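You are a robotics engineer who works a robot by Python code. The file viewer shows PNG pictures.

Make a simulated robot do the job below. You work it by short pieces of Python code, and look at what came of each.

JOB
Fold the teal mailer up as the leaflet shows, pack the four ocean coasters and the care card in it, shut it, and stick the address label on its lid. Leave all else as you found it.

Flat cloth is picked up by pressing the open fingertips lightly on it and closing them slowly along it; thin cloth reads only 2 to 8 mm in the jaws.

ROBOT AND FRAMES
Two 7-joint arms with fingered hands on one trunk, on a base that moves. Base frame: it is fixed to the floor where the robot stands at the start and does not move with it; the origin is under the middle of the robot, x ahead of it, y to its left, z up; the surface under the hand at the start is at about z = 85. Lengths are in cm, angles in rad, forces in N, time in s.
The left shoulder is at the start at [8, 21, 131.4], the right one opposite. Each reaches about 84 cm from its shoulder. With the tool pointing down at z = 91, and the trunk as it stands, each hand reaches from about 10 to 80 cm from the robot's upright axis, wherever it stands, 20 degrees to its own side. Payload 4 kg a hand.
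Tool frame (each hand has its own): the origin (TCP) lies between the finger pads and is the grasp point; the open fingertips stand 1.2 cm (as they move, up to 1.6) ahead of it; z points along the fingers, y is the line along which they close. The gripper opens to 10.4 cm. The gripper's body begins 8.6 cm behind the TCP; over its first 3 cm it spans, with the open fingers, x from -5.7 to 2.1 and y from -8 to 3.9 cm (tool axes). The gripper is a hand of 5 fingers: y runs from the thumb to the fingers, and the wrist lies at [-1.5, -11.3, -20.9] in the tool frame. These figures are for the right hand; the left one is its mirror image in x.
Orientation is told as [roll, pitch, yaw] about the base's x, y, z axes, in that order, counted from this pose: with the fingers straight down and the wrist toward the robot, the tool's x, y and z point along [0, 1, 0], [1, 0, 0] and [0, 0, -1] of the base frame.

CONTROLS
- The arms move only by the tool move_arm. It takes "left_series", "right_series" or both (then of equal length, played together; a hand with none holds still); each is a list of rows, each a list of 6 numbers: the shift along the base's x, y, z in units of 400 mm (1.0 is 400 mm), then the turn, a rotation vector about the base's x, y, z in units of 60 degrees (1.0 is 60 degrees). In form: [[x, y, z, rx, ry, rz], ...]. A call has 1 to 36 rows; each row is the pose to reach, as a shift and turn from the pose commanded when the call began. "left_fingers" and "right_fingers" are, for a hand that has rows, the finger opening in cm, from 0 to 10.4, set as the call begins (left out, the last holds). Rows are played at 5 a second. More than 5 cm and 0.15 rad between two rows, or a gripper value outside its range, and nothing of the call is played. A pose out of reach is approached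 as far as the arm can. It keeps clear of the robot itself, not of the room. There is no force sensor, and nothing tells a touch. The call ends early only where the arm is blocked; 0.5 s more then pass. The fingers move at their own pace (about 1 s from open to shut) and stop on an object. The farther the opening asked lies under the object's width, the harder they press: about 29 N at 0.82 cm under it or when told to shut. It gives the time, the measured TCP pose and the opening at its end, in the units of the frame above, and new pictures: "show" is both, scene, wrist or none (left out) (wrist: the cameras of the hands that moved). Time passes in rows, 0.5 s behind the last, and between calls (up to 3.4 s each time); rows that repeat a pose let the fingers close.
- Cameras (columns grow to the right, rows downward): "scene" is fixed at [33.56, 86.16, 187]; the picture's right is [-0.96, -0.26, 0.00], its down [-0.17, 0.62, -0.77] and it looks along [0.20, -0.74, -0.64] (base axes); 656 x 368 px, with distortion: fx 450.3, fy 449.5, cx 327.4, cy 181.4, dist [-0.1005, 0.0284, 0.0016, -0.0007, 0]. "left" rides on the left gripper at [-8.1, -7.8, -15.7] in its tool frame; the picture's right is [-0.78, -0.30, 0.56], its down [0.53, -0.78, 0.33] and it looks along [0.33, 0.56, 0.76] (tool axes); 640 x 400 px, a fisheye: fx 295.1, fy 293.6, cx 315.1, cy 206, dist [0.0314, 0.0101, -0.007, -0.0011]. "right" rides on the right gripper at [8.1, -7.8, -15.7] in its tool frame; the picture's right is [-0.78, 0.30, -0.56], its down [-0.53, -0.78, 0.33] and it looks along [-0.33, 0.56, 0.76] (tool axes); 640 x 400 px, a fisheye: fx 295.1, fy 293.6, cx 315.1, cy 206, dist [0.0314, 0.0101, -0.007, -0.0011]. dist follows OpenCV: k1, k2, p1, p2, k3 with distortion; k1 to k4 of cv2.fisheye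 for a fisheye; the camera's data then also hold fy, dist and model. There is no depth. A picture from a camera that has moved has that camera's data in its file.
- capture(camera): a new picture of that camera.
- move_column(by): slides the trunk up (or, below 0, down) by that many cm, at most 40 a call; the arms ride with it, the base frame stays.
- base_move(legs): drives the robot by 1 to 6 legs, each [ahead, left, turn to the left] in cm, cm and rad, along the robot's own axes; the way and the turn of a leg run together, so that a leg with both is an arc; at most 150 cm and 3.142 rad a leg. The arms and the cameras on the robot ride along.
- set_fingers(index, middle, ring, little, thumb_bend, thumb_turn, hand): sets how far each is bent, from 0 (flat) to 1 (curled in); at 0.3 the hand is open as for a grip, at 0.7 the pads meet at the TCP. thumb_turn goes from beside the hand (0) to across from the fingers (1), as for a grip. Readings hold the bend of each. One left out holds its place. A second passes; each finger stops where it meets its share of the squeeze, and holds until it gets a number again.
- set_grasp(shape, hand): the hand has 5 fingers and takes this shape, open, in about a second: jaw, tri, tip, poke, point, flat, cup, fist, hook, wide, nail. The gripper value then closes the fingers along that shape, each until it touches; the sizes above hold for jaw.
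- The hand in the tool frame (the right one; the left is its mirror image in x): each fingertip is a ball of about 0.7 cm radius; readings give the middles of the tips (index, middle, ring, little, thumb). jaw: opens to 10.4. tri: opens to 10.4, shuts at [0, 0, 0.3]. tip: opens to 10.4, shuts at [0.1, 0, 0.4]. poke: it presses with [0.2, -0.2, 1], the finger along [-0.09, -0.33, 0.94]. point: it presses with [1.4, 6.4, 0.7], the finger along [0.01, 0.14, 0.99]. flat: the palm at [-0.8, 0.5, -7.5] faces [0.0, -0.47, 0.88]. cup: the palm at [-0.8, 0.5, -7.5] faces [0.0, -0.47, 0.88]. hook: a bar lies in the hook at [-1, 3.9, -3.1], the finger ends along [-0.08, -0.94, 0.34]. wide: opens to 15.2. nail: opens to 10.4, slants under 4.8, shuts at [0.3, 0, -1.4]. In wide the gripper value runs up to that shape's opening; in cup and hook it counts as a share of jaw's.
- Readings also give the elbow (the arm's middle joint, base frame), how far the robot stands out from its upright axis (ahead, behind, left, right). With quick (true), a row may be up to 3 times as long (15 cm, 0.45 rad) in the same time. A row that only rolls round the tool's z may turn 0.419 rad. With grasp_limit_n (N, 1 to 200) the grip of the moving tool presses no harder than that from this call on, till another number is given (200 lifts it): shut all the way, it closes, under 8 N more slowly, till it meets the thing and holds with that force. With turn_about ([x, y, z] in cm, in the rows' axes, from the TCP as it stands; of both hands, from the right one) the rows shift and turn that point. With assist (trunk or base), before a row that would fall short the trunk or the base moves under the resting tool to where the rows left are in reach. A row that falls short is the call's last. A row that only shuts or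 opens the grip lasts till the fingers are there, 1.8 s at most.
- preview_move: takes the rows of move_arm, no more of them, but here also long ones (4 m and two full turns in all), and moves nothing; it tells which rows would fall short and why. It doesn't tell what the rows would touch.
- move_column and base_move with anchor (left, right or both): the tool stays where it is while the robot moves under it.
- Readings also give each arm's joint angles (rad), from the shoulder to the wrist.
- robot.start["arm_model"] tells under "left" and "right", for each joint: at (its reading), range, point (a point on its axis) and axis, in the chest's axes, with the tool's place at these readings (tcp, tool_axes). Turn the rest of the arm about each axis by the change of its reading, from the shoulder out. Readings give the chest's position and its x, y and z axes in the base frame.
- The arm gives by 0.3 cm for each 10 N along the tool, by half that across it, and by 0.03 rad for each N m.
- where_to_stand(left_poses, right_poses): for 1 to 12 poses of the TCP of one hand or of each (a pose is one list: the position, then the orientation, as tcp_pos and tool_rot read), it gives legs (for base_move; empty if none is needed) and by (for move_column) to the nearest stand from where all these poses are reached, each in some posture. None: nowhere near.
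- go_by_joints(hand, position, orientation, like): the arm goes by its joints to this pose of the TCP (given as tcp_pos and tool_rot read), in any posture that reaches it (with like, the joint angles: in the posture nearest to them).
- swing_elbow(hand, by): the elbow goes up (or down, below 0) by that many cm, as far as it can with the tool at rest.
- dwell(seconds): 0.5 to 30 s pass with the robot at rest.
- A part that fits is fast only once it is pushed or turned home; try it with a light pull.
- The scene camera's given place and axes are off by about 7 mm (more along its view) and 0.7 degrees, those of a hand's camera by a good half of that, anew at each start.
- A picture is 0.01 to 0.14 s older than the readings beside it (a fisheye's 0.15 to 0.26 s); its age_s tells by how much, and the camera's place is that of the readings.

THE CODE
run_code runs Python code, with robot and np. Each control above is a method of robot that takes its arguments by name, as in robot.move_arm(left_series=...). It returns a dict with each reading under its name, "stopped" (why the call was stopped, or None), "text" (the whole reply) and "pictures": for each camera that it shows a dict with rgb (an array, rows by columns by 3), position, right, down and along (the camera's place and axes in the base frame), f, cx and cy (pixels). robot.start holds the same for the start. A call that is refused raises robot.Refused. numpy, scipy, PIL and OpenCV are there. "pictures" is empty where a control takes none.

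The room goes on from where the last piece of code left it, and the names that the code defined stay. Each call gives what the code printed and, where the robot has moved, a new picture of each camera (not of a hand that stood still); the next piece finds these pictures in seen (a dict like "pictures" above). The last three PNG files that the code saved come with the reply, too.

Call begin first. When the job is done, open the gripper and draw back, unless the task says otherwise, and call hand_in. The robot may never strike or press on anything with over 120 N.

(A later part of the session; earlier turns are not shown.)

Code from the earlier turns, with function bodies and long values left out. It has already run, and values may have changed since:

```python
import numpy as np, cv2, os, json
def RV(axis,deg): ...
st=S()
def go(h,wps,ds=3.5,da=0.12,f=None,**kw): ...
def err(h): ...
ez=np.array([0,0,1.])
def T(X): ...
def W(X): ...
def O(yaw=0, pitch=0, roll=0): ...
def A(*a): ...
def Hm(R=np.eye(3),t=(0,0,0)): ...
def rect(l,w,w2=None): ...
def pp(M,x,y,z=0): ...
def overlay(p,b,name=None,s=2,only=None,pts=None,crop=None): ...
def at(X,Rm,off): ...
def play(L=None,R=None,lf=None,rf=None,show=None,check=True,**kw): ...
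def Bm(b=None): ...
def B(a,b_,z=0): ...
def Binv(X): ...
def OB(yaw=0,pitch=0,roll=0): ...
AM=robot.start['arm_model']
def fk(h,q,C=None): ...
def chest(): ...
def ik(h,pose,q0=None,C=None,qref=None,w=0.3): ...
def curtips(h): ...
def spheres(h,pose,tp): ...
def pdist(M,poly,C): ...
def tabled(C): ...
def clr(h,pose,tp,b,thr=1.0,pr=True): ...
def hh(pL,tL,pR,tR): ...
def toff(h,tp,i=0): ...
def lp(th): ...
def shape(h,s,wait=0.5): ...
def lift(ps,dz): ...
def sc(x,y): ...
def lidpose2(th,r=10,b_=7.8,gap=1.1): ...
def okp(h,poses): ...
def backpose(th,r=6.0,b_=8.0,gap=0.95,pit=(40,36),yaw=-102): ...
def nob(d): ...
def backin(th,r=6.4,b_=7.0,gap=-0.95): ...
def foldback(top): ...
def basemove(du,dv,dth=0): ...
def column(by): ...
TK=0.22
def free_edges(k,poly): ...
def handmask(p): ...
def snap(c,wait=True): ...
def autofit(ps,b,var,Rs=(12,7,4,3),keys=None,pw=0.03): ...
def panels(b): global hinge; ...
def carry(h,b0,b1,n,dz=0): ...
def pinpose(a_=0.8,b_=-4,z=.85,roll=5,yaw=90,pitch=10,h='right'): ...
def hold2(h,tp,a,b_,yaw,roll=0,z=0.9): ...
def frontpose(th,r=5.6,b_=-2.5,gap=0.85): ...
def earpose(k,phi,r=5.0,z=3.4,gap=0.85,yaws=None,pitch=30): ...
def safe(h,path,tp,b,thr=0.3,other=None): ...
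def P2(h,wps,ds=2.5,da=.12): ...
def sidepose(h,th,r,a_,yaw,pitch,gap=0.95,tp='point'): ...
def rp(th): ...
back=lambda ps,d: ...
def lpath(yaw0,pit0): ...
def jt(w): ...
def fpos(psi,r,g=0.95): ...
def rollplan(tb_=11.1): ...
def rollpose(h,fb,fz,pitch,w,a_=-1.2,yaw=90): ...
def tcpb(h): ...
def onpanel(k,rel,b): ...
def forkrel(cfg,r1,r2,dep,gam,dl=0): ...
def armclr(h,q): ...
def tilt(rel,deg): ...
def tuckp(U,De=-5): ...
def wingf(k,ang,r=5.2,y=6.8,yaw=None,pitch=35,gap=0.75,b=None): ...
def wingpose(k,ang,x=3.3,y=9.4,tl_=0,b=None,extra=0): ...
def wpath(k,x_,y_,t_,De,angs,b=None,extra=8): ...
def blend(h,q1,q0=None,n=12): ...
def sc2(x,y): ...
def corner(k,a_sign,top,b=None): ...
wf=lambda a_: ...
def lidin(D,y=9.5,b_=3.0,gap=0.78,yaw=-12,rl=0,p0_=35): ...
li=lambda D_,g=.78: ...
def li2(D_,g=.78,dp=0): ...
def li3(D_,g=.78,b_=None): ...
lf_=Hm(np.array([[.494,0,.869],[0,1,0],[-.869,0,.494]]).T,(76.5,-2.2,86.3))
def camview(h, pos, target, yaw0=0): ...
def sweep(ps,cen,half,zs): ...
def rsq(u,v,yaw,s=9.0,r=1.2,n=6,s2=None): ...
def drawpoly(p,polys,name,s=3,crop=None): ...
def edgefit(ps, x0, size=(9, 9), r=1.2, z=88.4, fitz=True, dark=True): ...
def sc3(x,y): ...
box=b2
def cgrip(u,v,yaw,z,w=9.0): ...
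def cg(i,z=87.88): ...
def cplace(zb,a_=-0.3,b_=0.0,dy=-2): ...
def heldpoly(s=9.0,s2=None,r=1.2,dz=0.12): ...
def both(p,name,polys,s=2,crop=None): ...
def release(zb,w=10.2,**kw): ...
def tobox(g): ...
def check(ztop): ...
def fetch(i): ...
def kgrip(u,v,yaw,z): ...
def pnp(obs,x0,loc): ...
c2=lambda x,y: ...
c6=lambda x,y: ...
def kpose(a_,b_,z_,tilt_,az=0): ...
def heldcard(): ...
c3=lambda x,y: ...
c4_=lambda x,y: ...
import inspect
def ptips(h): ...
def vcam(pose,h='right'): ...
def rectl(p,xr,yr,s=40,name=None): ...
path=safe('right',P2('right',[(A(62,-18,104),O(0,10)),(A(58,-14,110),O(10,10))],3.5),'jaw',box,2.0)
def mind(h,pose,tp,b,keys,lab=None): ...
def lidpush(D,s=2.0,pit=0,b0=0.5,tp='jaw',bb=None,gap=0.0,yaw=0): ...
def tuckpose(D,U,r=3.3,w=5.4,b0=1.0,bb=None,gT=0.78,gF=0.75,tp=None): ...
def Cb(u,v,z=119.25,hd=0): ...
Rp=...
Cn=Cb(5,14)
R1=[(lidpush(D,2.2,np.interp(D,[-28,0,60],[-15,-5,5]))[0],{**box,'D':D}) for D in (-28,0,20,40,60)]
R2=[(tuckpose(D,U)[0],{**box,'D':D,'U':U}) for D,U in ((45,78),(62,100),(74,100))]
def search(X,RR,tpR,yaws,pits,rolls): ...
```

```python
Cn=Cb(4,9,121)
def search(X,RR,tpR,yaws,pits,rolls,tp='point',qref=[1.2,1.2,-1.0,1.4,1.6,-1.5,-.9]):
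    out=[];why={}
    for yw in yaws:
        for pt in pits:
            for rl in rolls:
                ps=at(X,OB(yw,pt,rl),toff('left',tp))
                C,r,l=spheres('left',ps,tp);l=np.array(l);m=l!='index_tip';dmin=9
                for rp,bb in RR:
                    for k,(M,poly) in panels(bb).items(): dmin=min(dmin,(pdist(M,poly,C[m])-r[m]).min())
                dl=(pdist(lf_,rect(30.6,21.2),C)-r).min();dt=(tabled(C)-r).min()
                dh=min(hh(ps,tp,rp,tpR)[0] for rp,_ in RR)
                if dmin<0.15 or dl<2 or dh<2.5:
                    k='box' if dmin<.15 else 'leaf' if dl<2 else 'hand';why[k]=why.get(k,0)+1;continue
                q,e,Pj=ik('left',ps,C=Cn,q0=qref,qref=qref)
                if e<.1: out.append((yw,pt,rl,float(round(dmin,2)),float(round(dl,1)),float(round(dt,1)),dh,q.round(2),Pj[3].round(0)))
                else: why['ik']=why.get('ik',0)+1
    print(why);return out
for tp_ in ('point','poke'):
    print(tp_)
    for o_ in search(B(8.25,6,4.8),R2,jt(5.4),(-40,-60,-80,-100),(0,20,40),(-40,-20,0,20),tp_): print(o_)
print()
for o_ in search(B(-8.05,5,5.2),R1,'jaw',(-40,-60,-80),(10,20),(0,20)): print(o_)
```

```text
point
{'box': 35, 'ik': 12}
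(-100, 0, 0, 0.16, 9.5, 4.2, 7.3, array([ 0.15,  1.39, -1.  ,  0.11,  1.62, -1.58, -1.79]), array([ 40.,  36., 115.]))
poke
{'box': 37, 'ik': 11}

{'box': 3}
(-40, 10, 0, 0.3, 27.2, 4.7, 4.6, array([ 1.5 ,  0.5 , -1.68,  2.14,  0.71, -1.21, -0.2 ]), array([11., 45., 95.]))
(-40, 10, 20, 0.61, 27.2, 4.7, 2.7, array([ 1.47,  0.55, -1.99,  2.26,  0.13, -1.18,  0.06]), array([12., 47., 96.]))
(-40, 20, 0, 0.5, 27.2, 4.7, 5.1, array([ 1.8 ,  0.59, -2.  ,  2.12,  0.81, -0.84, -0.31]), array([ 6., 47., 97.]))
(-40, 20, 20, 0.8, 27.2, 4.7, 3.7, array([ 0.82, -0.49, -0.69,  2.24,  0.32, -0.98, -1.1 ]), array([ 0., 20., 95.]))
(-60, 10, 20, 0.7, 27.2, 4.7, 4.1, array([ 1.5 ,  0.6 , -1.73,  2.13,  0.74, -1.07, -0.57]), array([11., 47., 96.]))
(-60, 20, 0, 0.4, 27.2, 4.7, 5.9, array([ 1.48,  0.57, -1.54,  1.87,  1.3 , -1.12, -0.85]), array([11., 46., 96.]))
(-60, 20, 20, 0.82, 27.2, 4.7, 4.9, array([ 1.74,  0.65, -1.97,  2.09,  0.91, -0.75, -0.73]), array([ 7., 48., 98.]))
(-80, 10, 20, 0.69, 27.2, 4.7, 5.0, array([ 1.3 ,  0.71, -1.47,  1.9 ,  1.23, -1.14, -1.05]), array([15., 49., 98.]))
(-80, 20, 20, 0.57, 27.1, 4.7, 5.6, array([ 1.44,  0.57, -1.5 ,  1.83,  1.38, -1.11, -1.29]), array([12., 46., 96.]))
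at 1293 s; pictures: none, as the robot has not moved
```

```python
print(np.array(AM['left']['range']).round(2).tolist())
for base in [(6,20,119),(8,28,119),(4,30,116)]:
    Cn=Cb(*base);print('BASE',base)
    for o_ in search(B(8.25,7.5,4.8),R2,jt(5.4),(-30,-50,-70,-90),(0,20,40),(-40,-20,0),'point',qref=[.5,1.3,-1.2,1.0,1.5,-1.5,-1.2]): print(o_)
    for ps in Rp:
        q,e,Pj=ik('right',ps,C=Cn,qref=[0.2,1.2,-1.3,1.5,1.2,-1,.8]);print('  R',q.round(2),round(e,2),Pj[3].round(0))
```

```text
[[-1.87, 1.87], [-1.15, 2.16], [-2.57, 2.57], [0.03, 2.57], [-2.86, 2.86], [-2.01, 2.01], [-3.0, 3.0]]
BASE (6, 20, 119)
{'box': 20, 'ik': 9}
(-50, 20, -40, 0.32, 11.6, 2.1, 9.8, array([ 0.49,  0.89, -0.95,  0.85,  1.88, -1.24, -0.81]), array([33., 53., 99.]))
(-50, 40, -40, 0.41, 11.6, -0.2, 9.8, array([ 0.39,  0.79, -0.76,  0.62,  2.09, -1.31, -1.31]), array([32., 50., 97.]))
(-70, 0, -20, 0.22, 11.6, 4.2, 9.3, array([ 0.32,  1.21, -1.08,  0.73,  1.67, -1.41, -0.79]), array([ 40.,  51., 108.]))
(-70, 20, -20, 0.53, 11.6, 4.2, 9.7, array([ 0.4 ,  1.03, -0.96,  0.74,  1.82, -1.32, -1.1 ]), array([ 36.,  52., 103.]))
(-70, 40, -20, 0.45, 11.2, 1.7, 9.8, array([ 0.33,  0.92, -0.77,  0.52,  2.03, -1.39, -1.52]), array([ 35.,  50., 100.]))
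(-90, 0, 0, 0.16, 11.3, 4.2, 8.2, array([ 0.29,  1.25, -1.1 ,  0.77,  1.61, -1.38, -1.18]), array([ 40.,  51., 109.]))
(-90, 40, 0, 0.17, 10.8, 2.2, 9.7, array([ 0.25,  1.03, -0.74,  0.35,  2.01, -1.47, -1.82]), array([ 38.,  48., 102.]))
  R [ 0.23  1.6  -1.34  1.05  1.22 -1.51  0.74] 0.0 [ 42. -10. 120.]
  R [ 0.46  1.58 -1.33  1.71  1.05 -1.57  1.13] 0.0 [ 40. -16. 119.]
  R [ 0.54  1.4  -1.43  2.09  0.76 -1.67  1.38] 0.0 [ 38. -18. 114.]
  R [ 0.24  1.61 -1.29  1.05  1.43 -1.79  0.75] 0.0 [ 42. -10. 120.]
  R [ 0.56  1.34 -1.48  1.95  0.66 -1.53  1.28] 0.0 [ 37. -18. 112.]
  R [ 0.7   1.02 -1.93  2.06 -0.33 -1.43  1.54] 0.01 [ 32. -19. 104.]
BASE (8, 28, 119)
{'box': 20, 'ik': 7}
(-50, 20, -40, 0.32, 11.6, 2.1, 9.8, array([ 0.4 ,  0.83, -1.  ,  0.99,  1.83, -1.06, -0.69]), array([35., 59., 98.]))
(-50, 40, -40, 0.41, 11.6, -0.2, 9.8, array([ 0.3 ,  0.71, -0.8 ,  0.79,  2.08, -1.11, -1.25]), array([33., 56., 95.]))
(-70, 0, -40, 0.86, 10.4, 4.2, 9.8, array([-0.01,  1.27, -0.95,  0.23,  1.81, -1.56, -0.82]), array([ 44.,  50., 109.]))
(-70, 0, -20, 0.22, 11.6, 4.2, 9.3, array([ 0.21,  1.19, -1.11,  0.83,  1.64, -1.31, -0.62]), array([ 42.,  56., 107.]))
(-70, 20, -40, 1.07, 10.4, 2.1, 9.8, array([ 0.01,  1.16, -0.8 ,  0.17,  1.95, -1.53, -1.17]), array([ 43.,  51., 106.]))
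(-70, 20, -20, 0.53, 11.6, 4.2, 9.7, array([ 0.32,  0.98, -1.  ,  0.88,  1.78, -1.17, -0.95]), array([ 38.,  58., 101.]))
(-70, 40, -20, 0.45, 11.2, 1.7, 9.8, array([ 0.26,  0.83, -0.81,  0.71,  2.01, -1.19, -1.42]), array([36., 56., 98.]))
(-90, 0, 0, 0.16, 11.3, 4.2, 8.2, array([ 0.17,  1.24, -1.13,  0.84,  1.57, -1.29, -1.01]), array([ 43.,  56., 109.]))
(-90, 40, 0, 0.17, 10.8, 2.2, 9.7, array([ 0.2 ,  0.92, -0.79,  0.59,  2.  , -1.28, -1.7 ]), array([ 38.,  55., 100.]))
  R [ 0.48  1.58 -1.32  1.25  1.25 -1.52  0.69] 0.0 [ 41.  -9. 119.]
  R [ 0.75  1.54 -1.28  1.87  1.1  -1.55  1.01] 0.0 [ 36. -15. 118.]
  R [ 0.9   1.36 -1.42  2.26  0.8  -1.58  1.2 ] 0.0 [ 32. -17. 112.]
  R [ 0.49  1.6  -1.28  1.24  1.46 -1.81  0.69] 0.0 [ 41.  -9. 119.]
  R [ 0.89  1.3  -1.49  2.11  0.7  -1.44  1.12] 0.0 [ 32. -17. 111.]
  R [ 1.16  1.03 -2.1   2.21 -0.41 -1.18  1.48] 0.01 [ 25. -18. 104.]
BASE (4, 30, 116)
{'box': 20, 'ik': 9}
(-50, 20, -40, 0.32, 11.6, 2.1, 9.8, array([ 0.25,  0.97, -0.93,  0.8 ,  1.88, -1.08, -0.69]), array([35., 59., 98.]))
(-50, 40, -40, 0.41, 11.6, -0.2, 9.8, array([ 0.16,  0.85, -0.72,  0.62,  2.12, -1.12, -1.25]), array([33., 56., 95.]))
(-70, 0, -20, 0.22, 11.6, 4.2, 9.3, array([ 0.03,  1.33, -1.05,  0.5 ,  1.69, -1.35, -0.73]), array([ 41.,  54., 108.]))
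(-70, 20, -20, 0.53, 11.6, 4.2, 9.7, array([ 0.16,  1.12, -0.93,  0.64,  1.83, -1.2 , -1.  ]), array([ 38.,  57., 102.]))
(-70, 40, -20, 0.45, 11.2, 1.7, 9.8, array([ 0.11,  0.99, -0.73,  0.49,  2.05, -1.22, -1.44]), array([36., 55., 98.]))
(-90, 0, 0, 0.16, 11.3, 4.2, 8.2, array([-0.01,  1.38, -1.08,  0.49,  1.63, -1.33, -1.14]), array([ 41.,  52., 109.]))
(-90, 40, 0, 0.17, 10.8, 2.2, 9.7, array([ 0.03,  1.11, -0.7 ,  0.28,  2.03, -1.33, -1.76]), array([ 38.,  53., 101.]))
  R [ 0.42  1.64 -1.28  1.01  1.28 -1.52  0.52] 0.0 [ 38.  -5. 118.]
  R [ 0.73  1.6  -1.23  1.69  1.16 -1.52  0.86] 0.0 [ 33. -12. 116.]
  R [ 0.92  1.42 -1.31  2.12  0.93 -1.52  1.05] 0.0 [ 28. -16. 111.]
  R [ 0.42  1.66 -1.25  1.    1.44 -1.84  0.52] 0.0 [ 38.  -5. 118.]
  R [ 0.89  1.38 -1.38  1.97  0.83 -1.39  0.99] 0.0 [ 29. -15. 110.]
  R [ 1.22  0.89 -1.81  2.16 -0.18 -1.03  1.12] 0.01 [ 18. -14.  97.]
at 1293 s; pictures: none, as the robot has not moved
```

```python
path=safe('right',P2('right',[(A(55,-14,115),O(15,0))],3.5),'jaw',box,2.0)
play(R=path)
shape('left','point')
basemove(-4.2,29,0.8)
print(st.cmd['left'][0],st.cmd['right'][0],st.r['left_joint angles'],st.r['right_joint angles'])
Cn=chest()
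for o_ in search(B(-8.05,5,5.2),R1,'jaw',(-50,-65,-80),(10,20),(0,20),qref=st.r['left_joint angles']): print(o_)
```

```text
base [ 5.44 19.74] 0.3
[ 46.93  65.33 104.95] [ 50.95  15.33 115.07] [1.422, 1.255, -0.887, 1.321, 1.745, -1.796, -1.03] [0.564, 1.866, -1.138, 1.822, 1.412, -1.574, 1.021]
{'box': 3}
(-50, 10, 0, 0.22, 27.2, 4.7, 5.1, array([ 0.88,  0.4 , -1.35,  2.09,  0.56, -1.32, -0.11]), array([19., 51., 92.]))
(-50, 10, 20, 0.66, 27.2, 4.7, 3.5, array([ 0.85,  0.34, -1.59,  2.19,  0.02, -1.34, -0.03]), array([18., 50., 91.]))
(-50, 20, 0, 0.45, 27.2, 4.7, 5.6, array([ 0.97, -0.11, -1.12,  2.1 ,  0.52, -1.27, -0.68]), array([ 9., 38., 90.]))
(-50, 20, 20, 0.82, 27.2, 4.7, 4.3, array([ 1.37,  0.4 , -2.13,  2.19, -0.08, -0.99,  0.1 ]), array([14., 54., 92.]))
(-65, 10, 20, 0.72, 27.2, 4.7, 4.4, array([ 0.94,  0.4 , -1.47,  2.13,  0.43, -1.24, -0.41]), array([18., 51., 92.]))
(-65, 20, 0, 0.38, 26.8, 4.7, 6.0, array([ 1.08,  0.41, -1.38,  1.93,  1.01, -1.15, -0.64]), array([17., 52., 92.]))
(-65, 20, 20, 0.82, 27.2, 4.7, 5.1, array([ 0.89, -0.17, -1.04,  2.12,  0.49, -1.19, -1.06]), array([ 8., 37., 90.]))
(-80, 10, 20, 0.69, 27.2, 4.7, 5.0, array([ 0.91,  0.59, -1.37,  1.99,  0.86, -1.17, -0.7 ]), array([22., 55., 94.]))
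(-80, 20, 20, 0.57, 27.1, 4.7, 5.6, array([ 1.16,  0.41, -1.48,  1.96,  0.98, -1.06, -0.96]), array([16., 53., 92.]))
at 1302 s; pictures: scene, right, left
```

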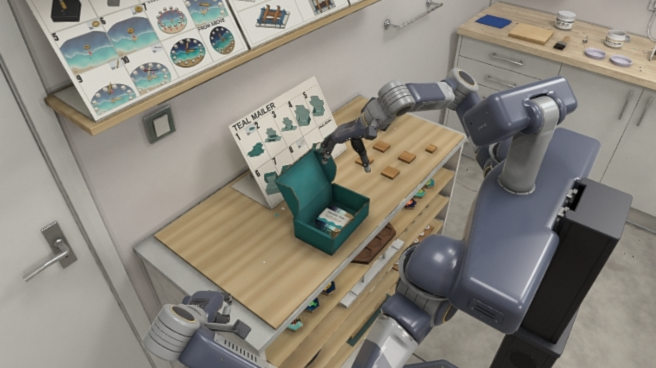

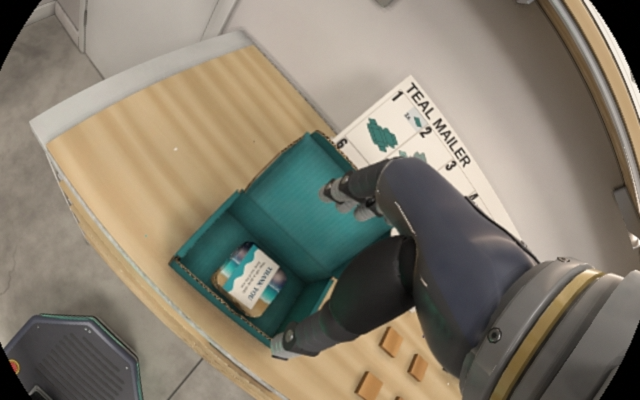

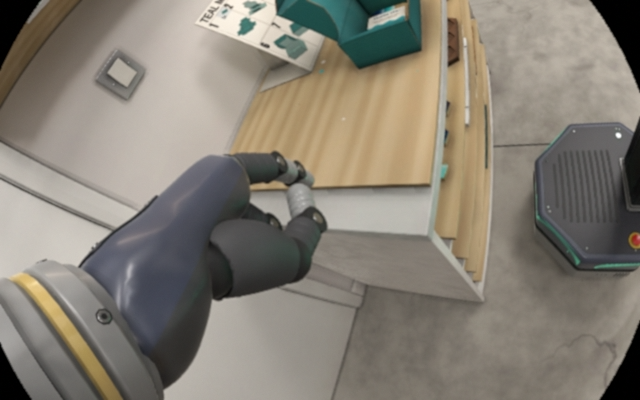

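```python
oF=OB(-78,10,18);tP=toff('left','point')
print(curtips('left'))
fs=lambda a_,b_,z_:at(B(a_,b_,z_),oF,tP)
path=safe('left',P2('left',[fs(-10,24,12),fs(-10.5,12,7),fs(-10,5,5.4)],3),'point',box,1.0,other=(st.cmd['right'],'jaw'))
print(okp('left',path))
play(L=path)
print(st.r['left_joint angles'],T(st.r['left_elbow']))
pL=snap('left');pR=snap('right');pS=snap('scene')
overlay(pL,box,'a.png',2);overlay(pR,box,'c.png',3,crop=(130,100,430,380));overlay(pS,box,'b.png',4,crop=(230,120,420,290));
```

```text
[[ 1.39  6.21 -0.08]
 [-0.96 -0.69 -5.76]
 [-2.48 -1.01 -6.19]
 [-3.73 -1.03 -6.66]
 [ 1.86  3.08 -2.66]]
every row is in reach
[0.962, 0.539, -1.417, 2.077, 0.799, -1.227, -0.618] [20.57 54.61 93.67]
at 1311 s; pictures: scene, left, a.png, c.png, b.png
```

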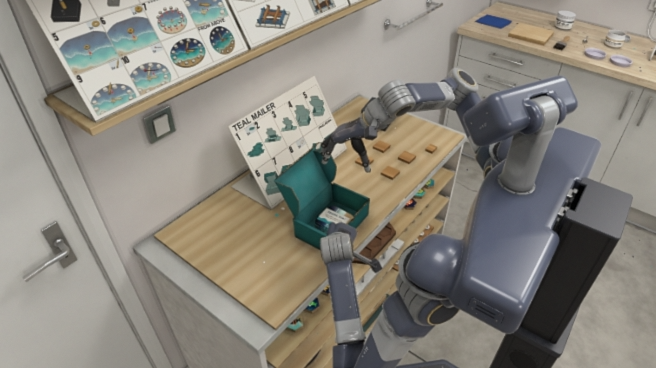

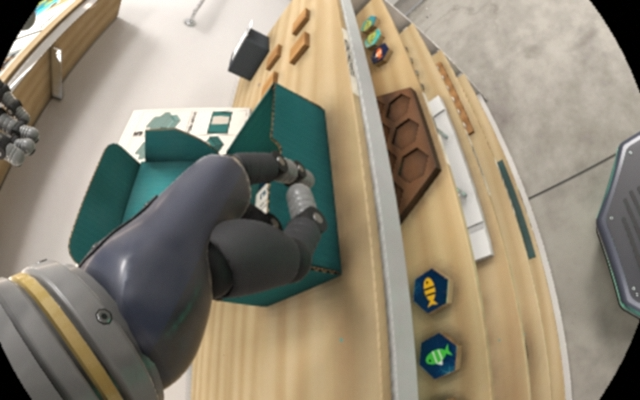

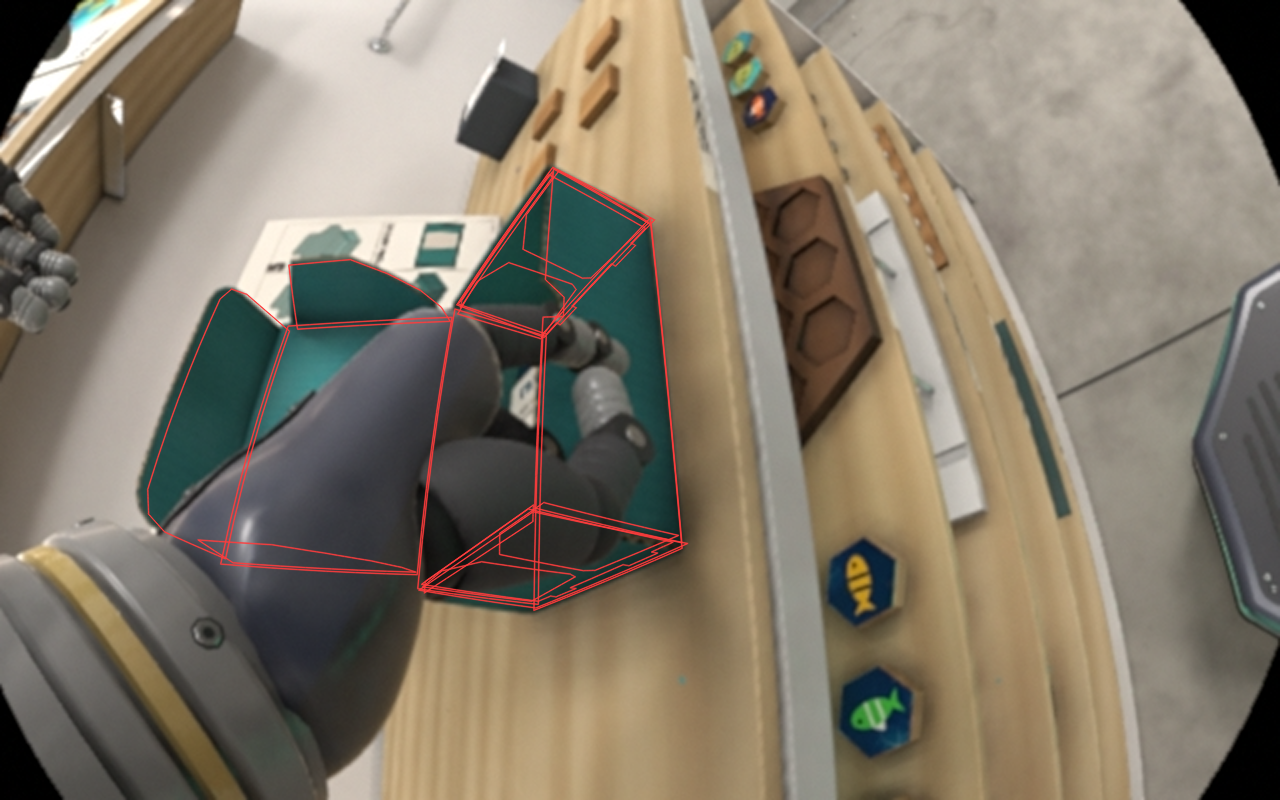

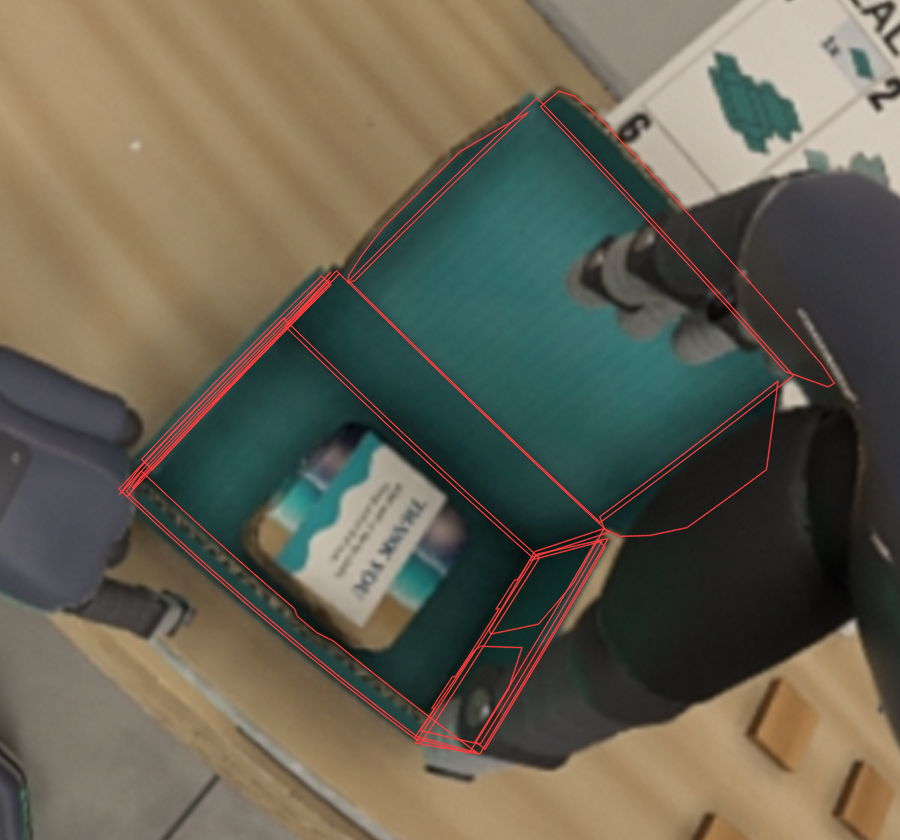

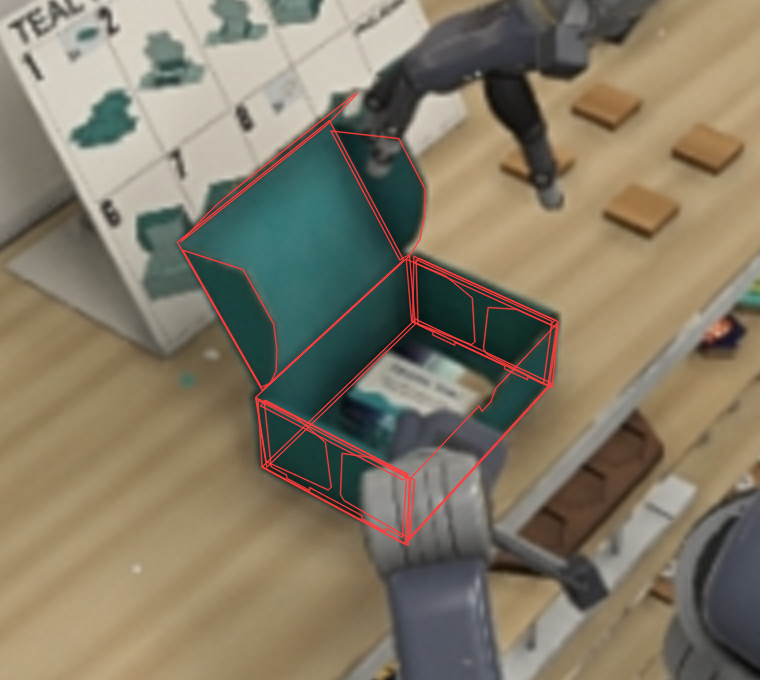

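```python
box['F']=88
go('left',[fs(-8.0,5,5.3)],ds=1)
pitD=lambda D:np.interp(D,[-28,0,60],[-15,-5,5])
p0=lidpush(-28,2.2,-15,b0=1.5)[0];fa=Bm()[:3,0]
pre=(p0[0]+fa*1.5,p0[1])
path=safe('right',P2('right',[(pre[0]+A(-1.5,0,11),pre[1]),(pre[0]+A(0,0,4),pre[1]),pre],2.5),'jaw',box,0.6,other=(st.cmd['left'],'point'))
print(okp('right',path))
play(R=path)
print(st.r['right_joint angles'],err('right'))
pL=snap('left');pR=snap('right');pS=snap('scene')
overlay(pL,box,'a.png',2,only=['D','U']);overlay(pR,box,'c.png',2,only=['D','WL','WR']);overlay(pS,box,'b.png',4,only=[],crop=(230,120,420,290));
```

```text
Traceback (most recent call last):
  File "code205", line 6, in <module>
    path=safe('right',P2('right',[(pre[0]+A(-1.5,0,11),pre[1]),(pre[0]+A(0,0,4),pre[1]),pre],2.5),'jaw',box,0.6,other=(st.cmd['left'],'point'))
  File "code85", line 10, in safe
    if bad: raise Short('clearance '+str(bad))
            ^^^^^^^^^^^^^^^^^^^^^^^^^^^^^^^^^^
Short: clearance [(11, {'U:thumb': 0.5})]
at 1315 s; pictures: scene, left
```

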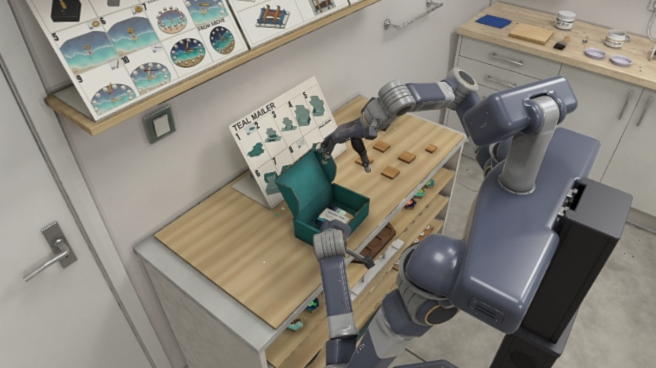

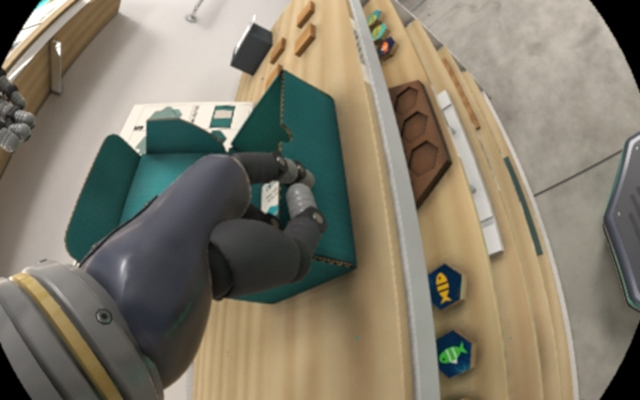

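```python
sD=lambda D:np.interp(D,[-28,0],[1.4,2.2])
p0=lidpush(-28,sD(-28),-15,b0=1.5)[0]
pre=(p0[0]+fa*1.1,p0[1])
print(clr('right',pre,'jaw',box,2.0))
path=safe('right',P2('right',[(pre[0]+A(-1.5,0,11),pre[1]),(pre[0]+A(0,0,4),pre[1]),pre],2.5),'jaw',box,0.6,other=(st.cmd['left'],'point'))
print(okp('right',path))
play(R=path)
print(st.r['right_joint angles'],err('right'))
pL=snap('left');pR=snap('right');pS=snap('scene')
overlay(pL,box,'a.png',2,only=['D','U']);overlay(pR,box,'c.png',2,only=['D','WL','WR']);overlay(pS,box,'b.png',4,only=[],crop=(230,120,420,290));
```

```text
{'D:ring_tip': 1.1, 'D:index': 1.3, 'D:middle_tip': 1.2, 'D:index_tip': 1.3, 'D:little_tip': 1.1, 'D:middle': 1.1, 'D:ring': 1.0, 'U:ring_tip': 1.1, 'U:index': 1.3, 'U:middle_tip': 1.2, 'U:index_tip': 1.3, 'U:little_tip': 1.1, 'U:thumb': 1.7, 'U:middle': 1.1, 'U:ring': 1.0}
every row is in reach
[0.202, 1.672, -1.433, 0.976, 1.321, -1.449, 0.735] (array([ 0.2 , -0.19, -0.15]), array([ 0.34, -0.09,  0.01]))
at 1325 s; pictures: scene, right, a.png, c.png, b.png
```

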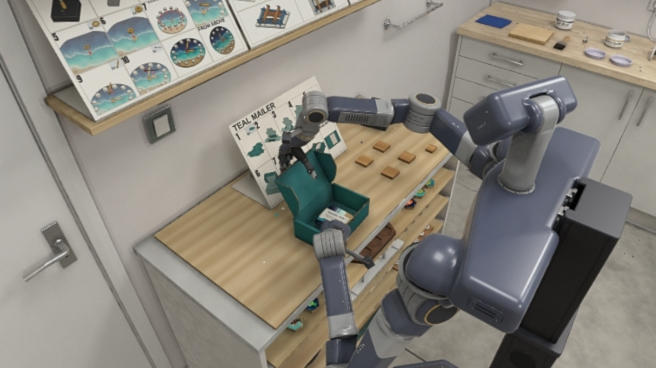

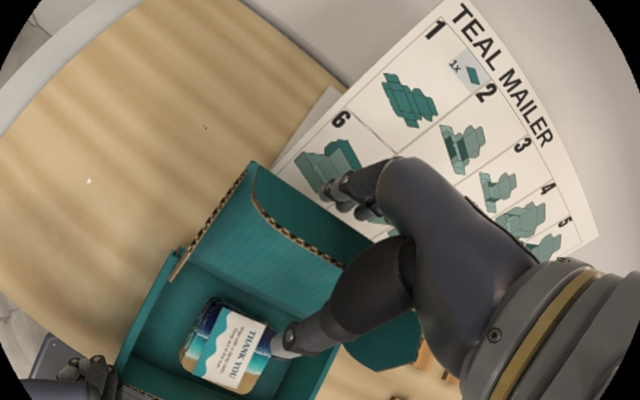

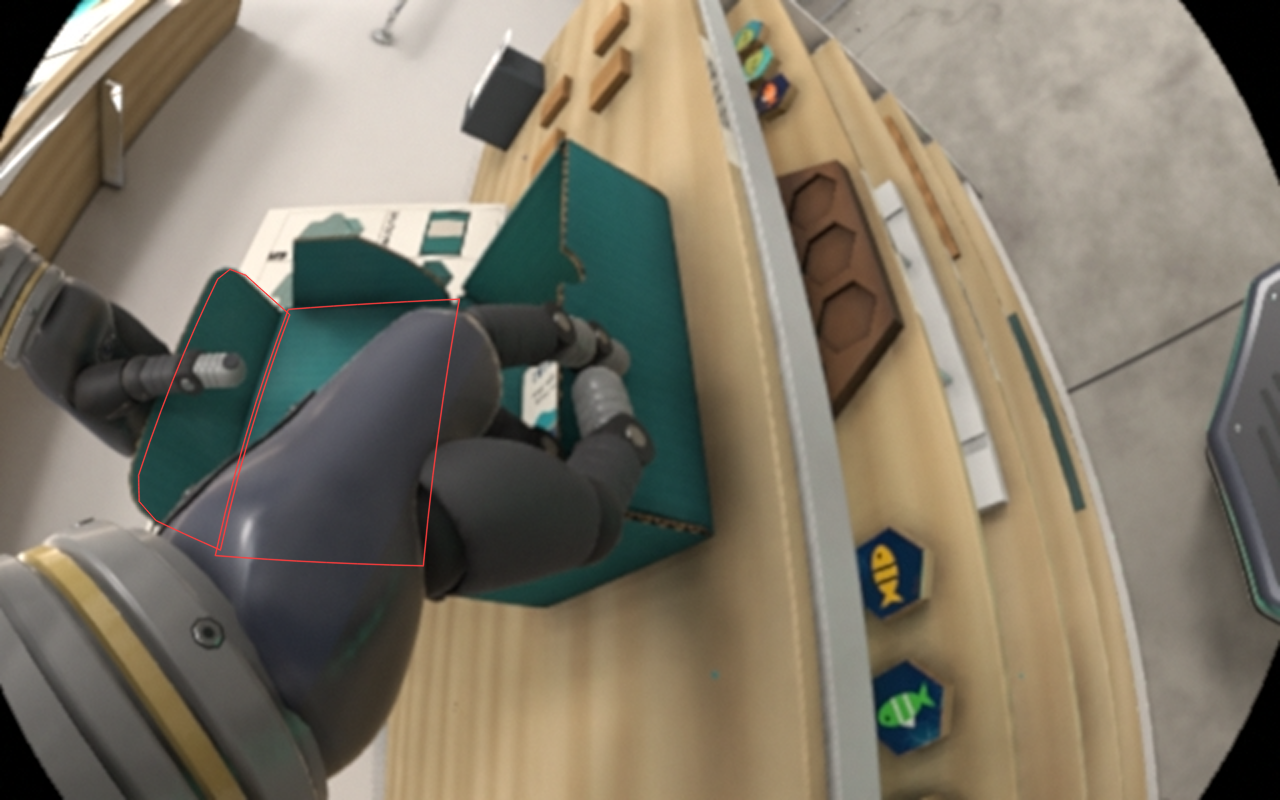

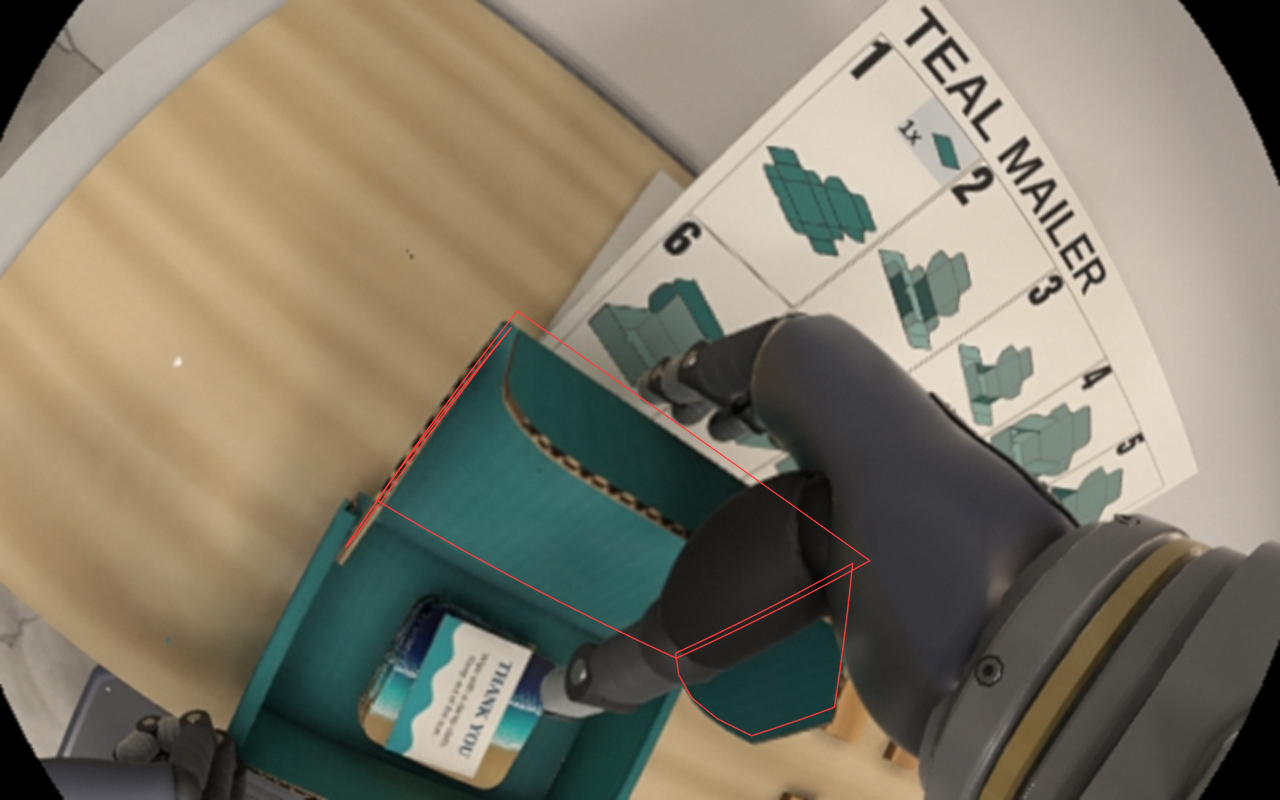

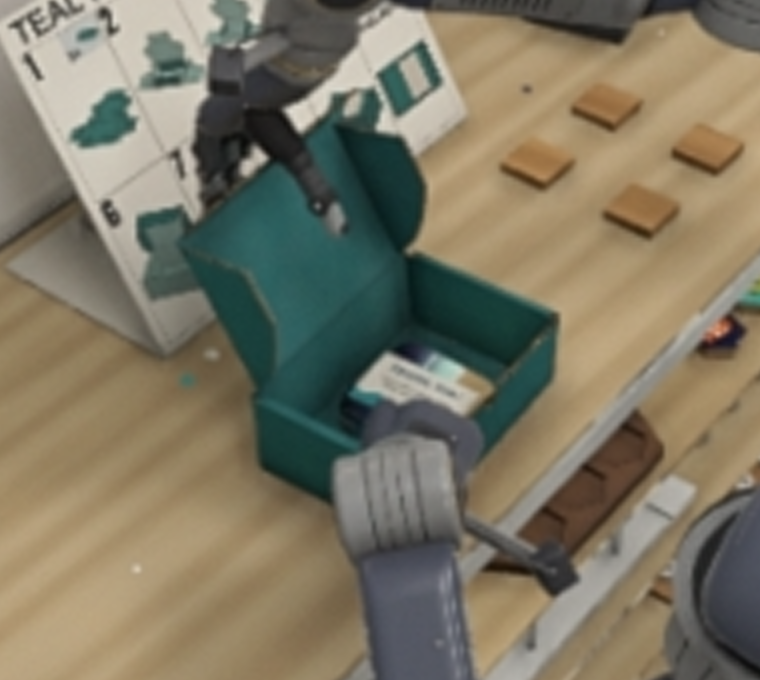

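```python
def kb(D): return {**box,'K':float(np.interp(D,[-30,-5],[84.66,90]))}
def lp(D): return lidpush(D,sD(D),pitD(D),b0=1.5,bb=kb(D))[0]
path=[p0]+[lp(D) for D in np.arange(-24,25,3.5)]
print(okp('right',path))
play(R=path)
print(st.r['right_joint angles'],err('right'))
bb={**kb(25),'D':25}
def look(bb,onlyR=None,crL=None,crR=None):
    global pL,pR,pS
    pL=snap('left');pR=snap('right');pS=snap('scene')
    overlay(pL,bb,'a.png',2,only=onlyR or [],crop=crL);overlay(pR,bb,'c.png',2,only=onlyR or [],crop=crR);overlay(pS,bb,'b.png',4,only=onlyR or [],crop=(230,120,420,290))
look(bb)
```

```text
every row is in reach
[0.499, 1.696, -1.438, 1.817, 1.127, -1.484, 1.292] (array([ 0.02, -0.22,  0.01]), array([ 0.4 ,  0.03, -0.09]))
at 1334 s; pictures: scene, right, a.png, c.png, b.png
```

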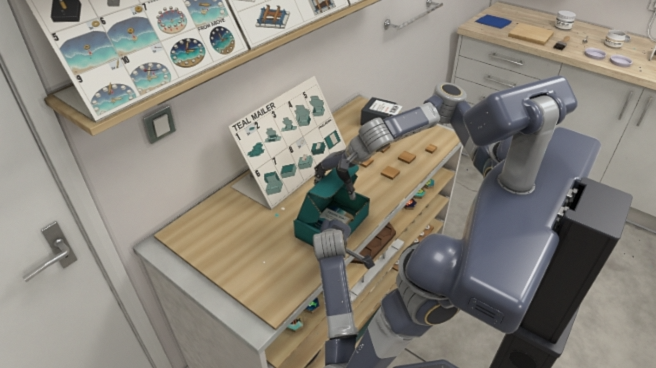

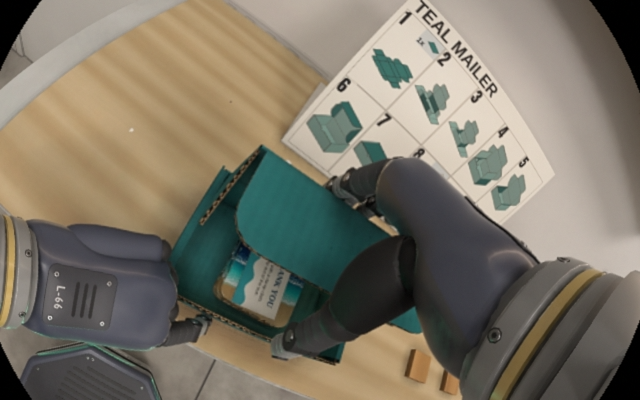

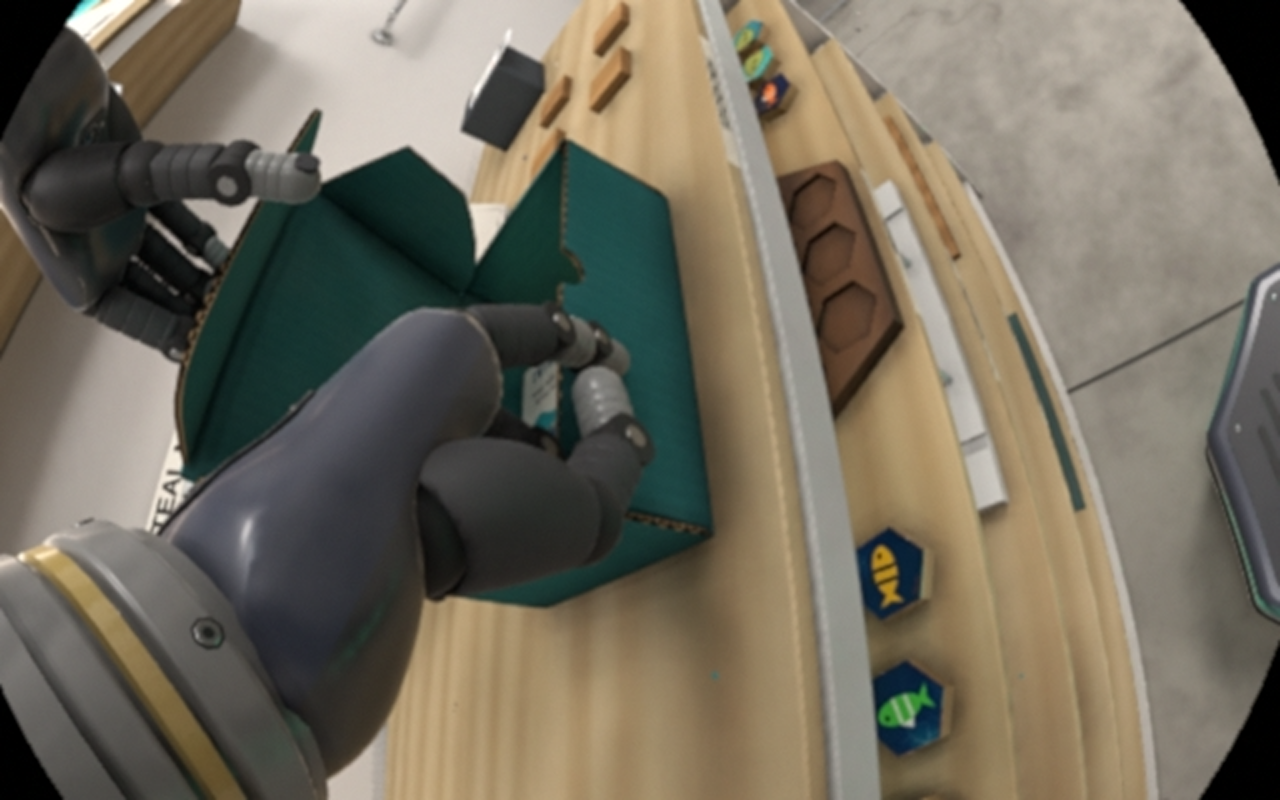

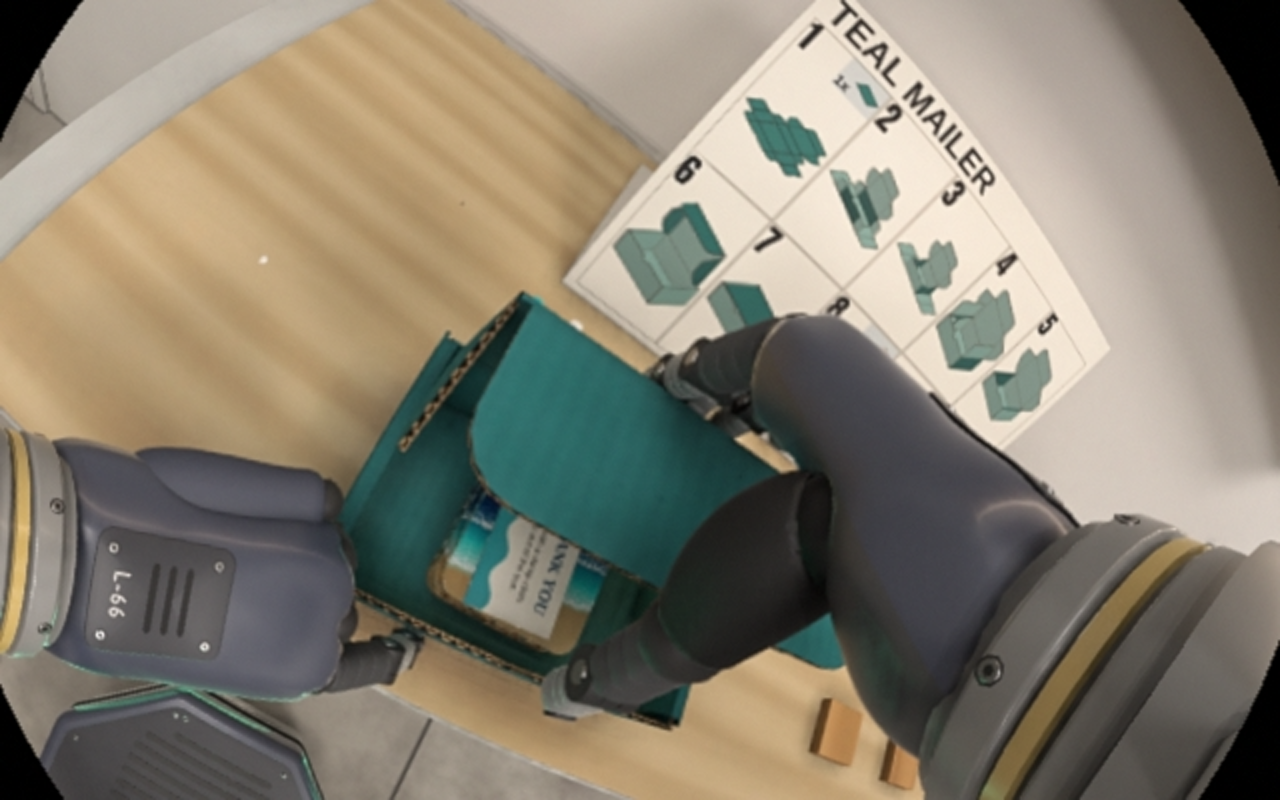

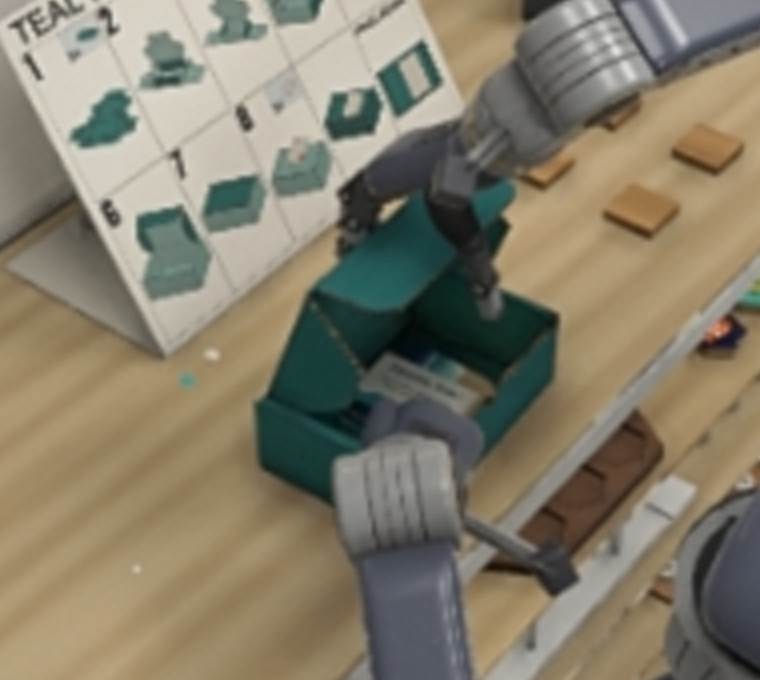

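```python
path=[lp(D) for D in np.arange(27,42.1,2.5)]
play(R=path)
print(err('right'))
bb={**kb(42),'D':42}
look(bb)
bb=autofit([pL,pR,pS],bb,['D','U','WL','WR','K'],keys=['WL','WR','U'])
```

```text
(array([ 0.19, -0.18, -0.09]), array([ 0.23, -0.05, -0.3 ]))
{'D': 56.13, 'U': 69.14, 'WL': 44.46, 'WR': 60.74, 'K': 79.6} {'WR': 7, 'WL': 3} 0.28
at 1342 s; pictures: scene, right, left, a.png, c.png, b.png
```

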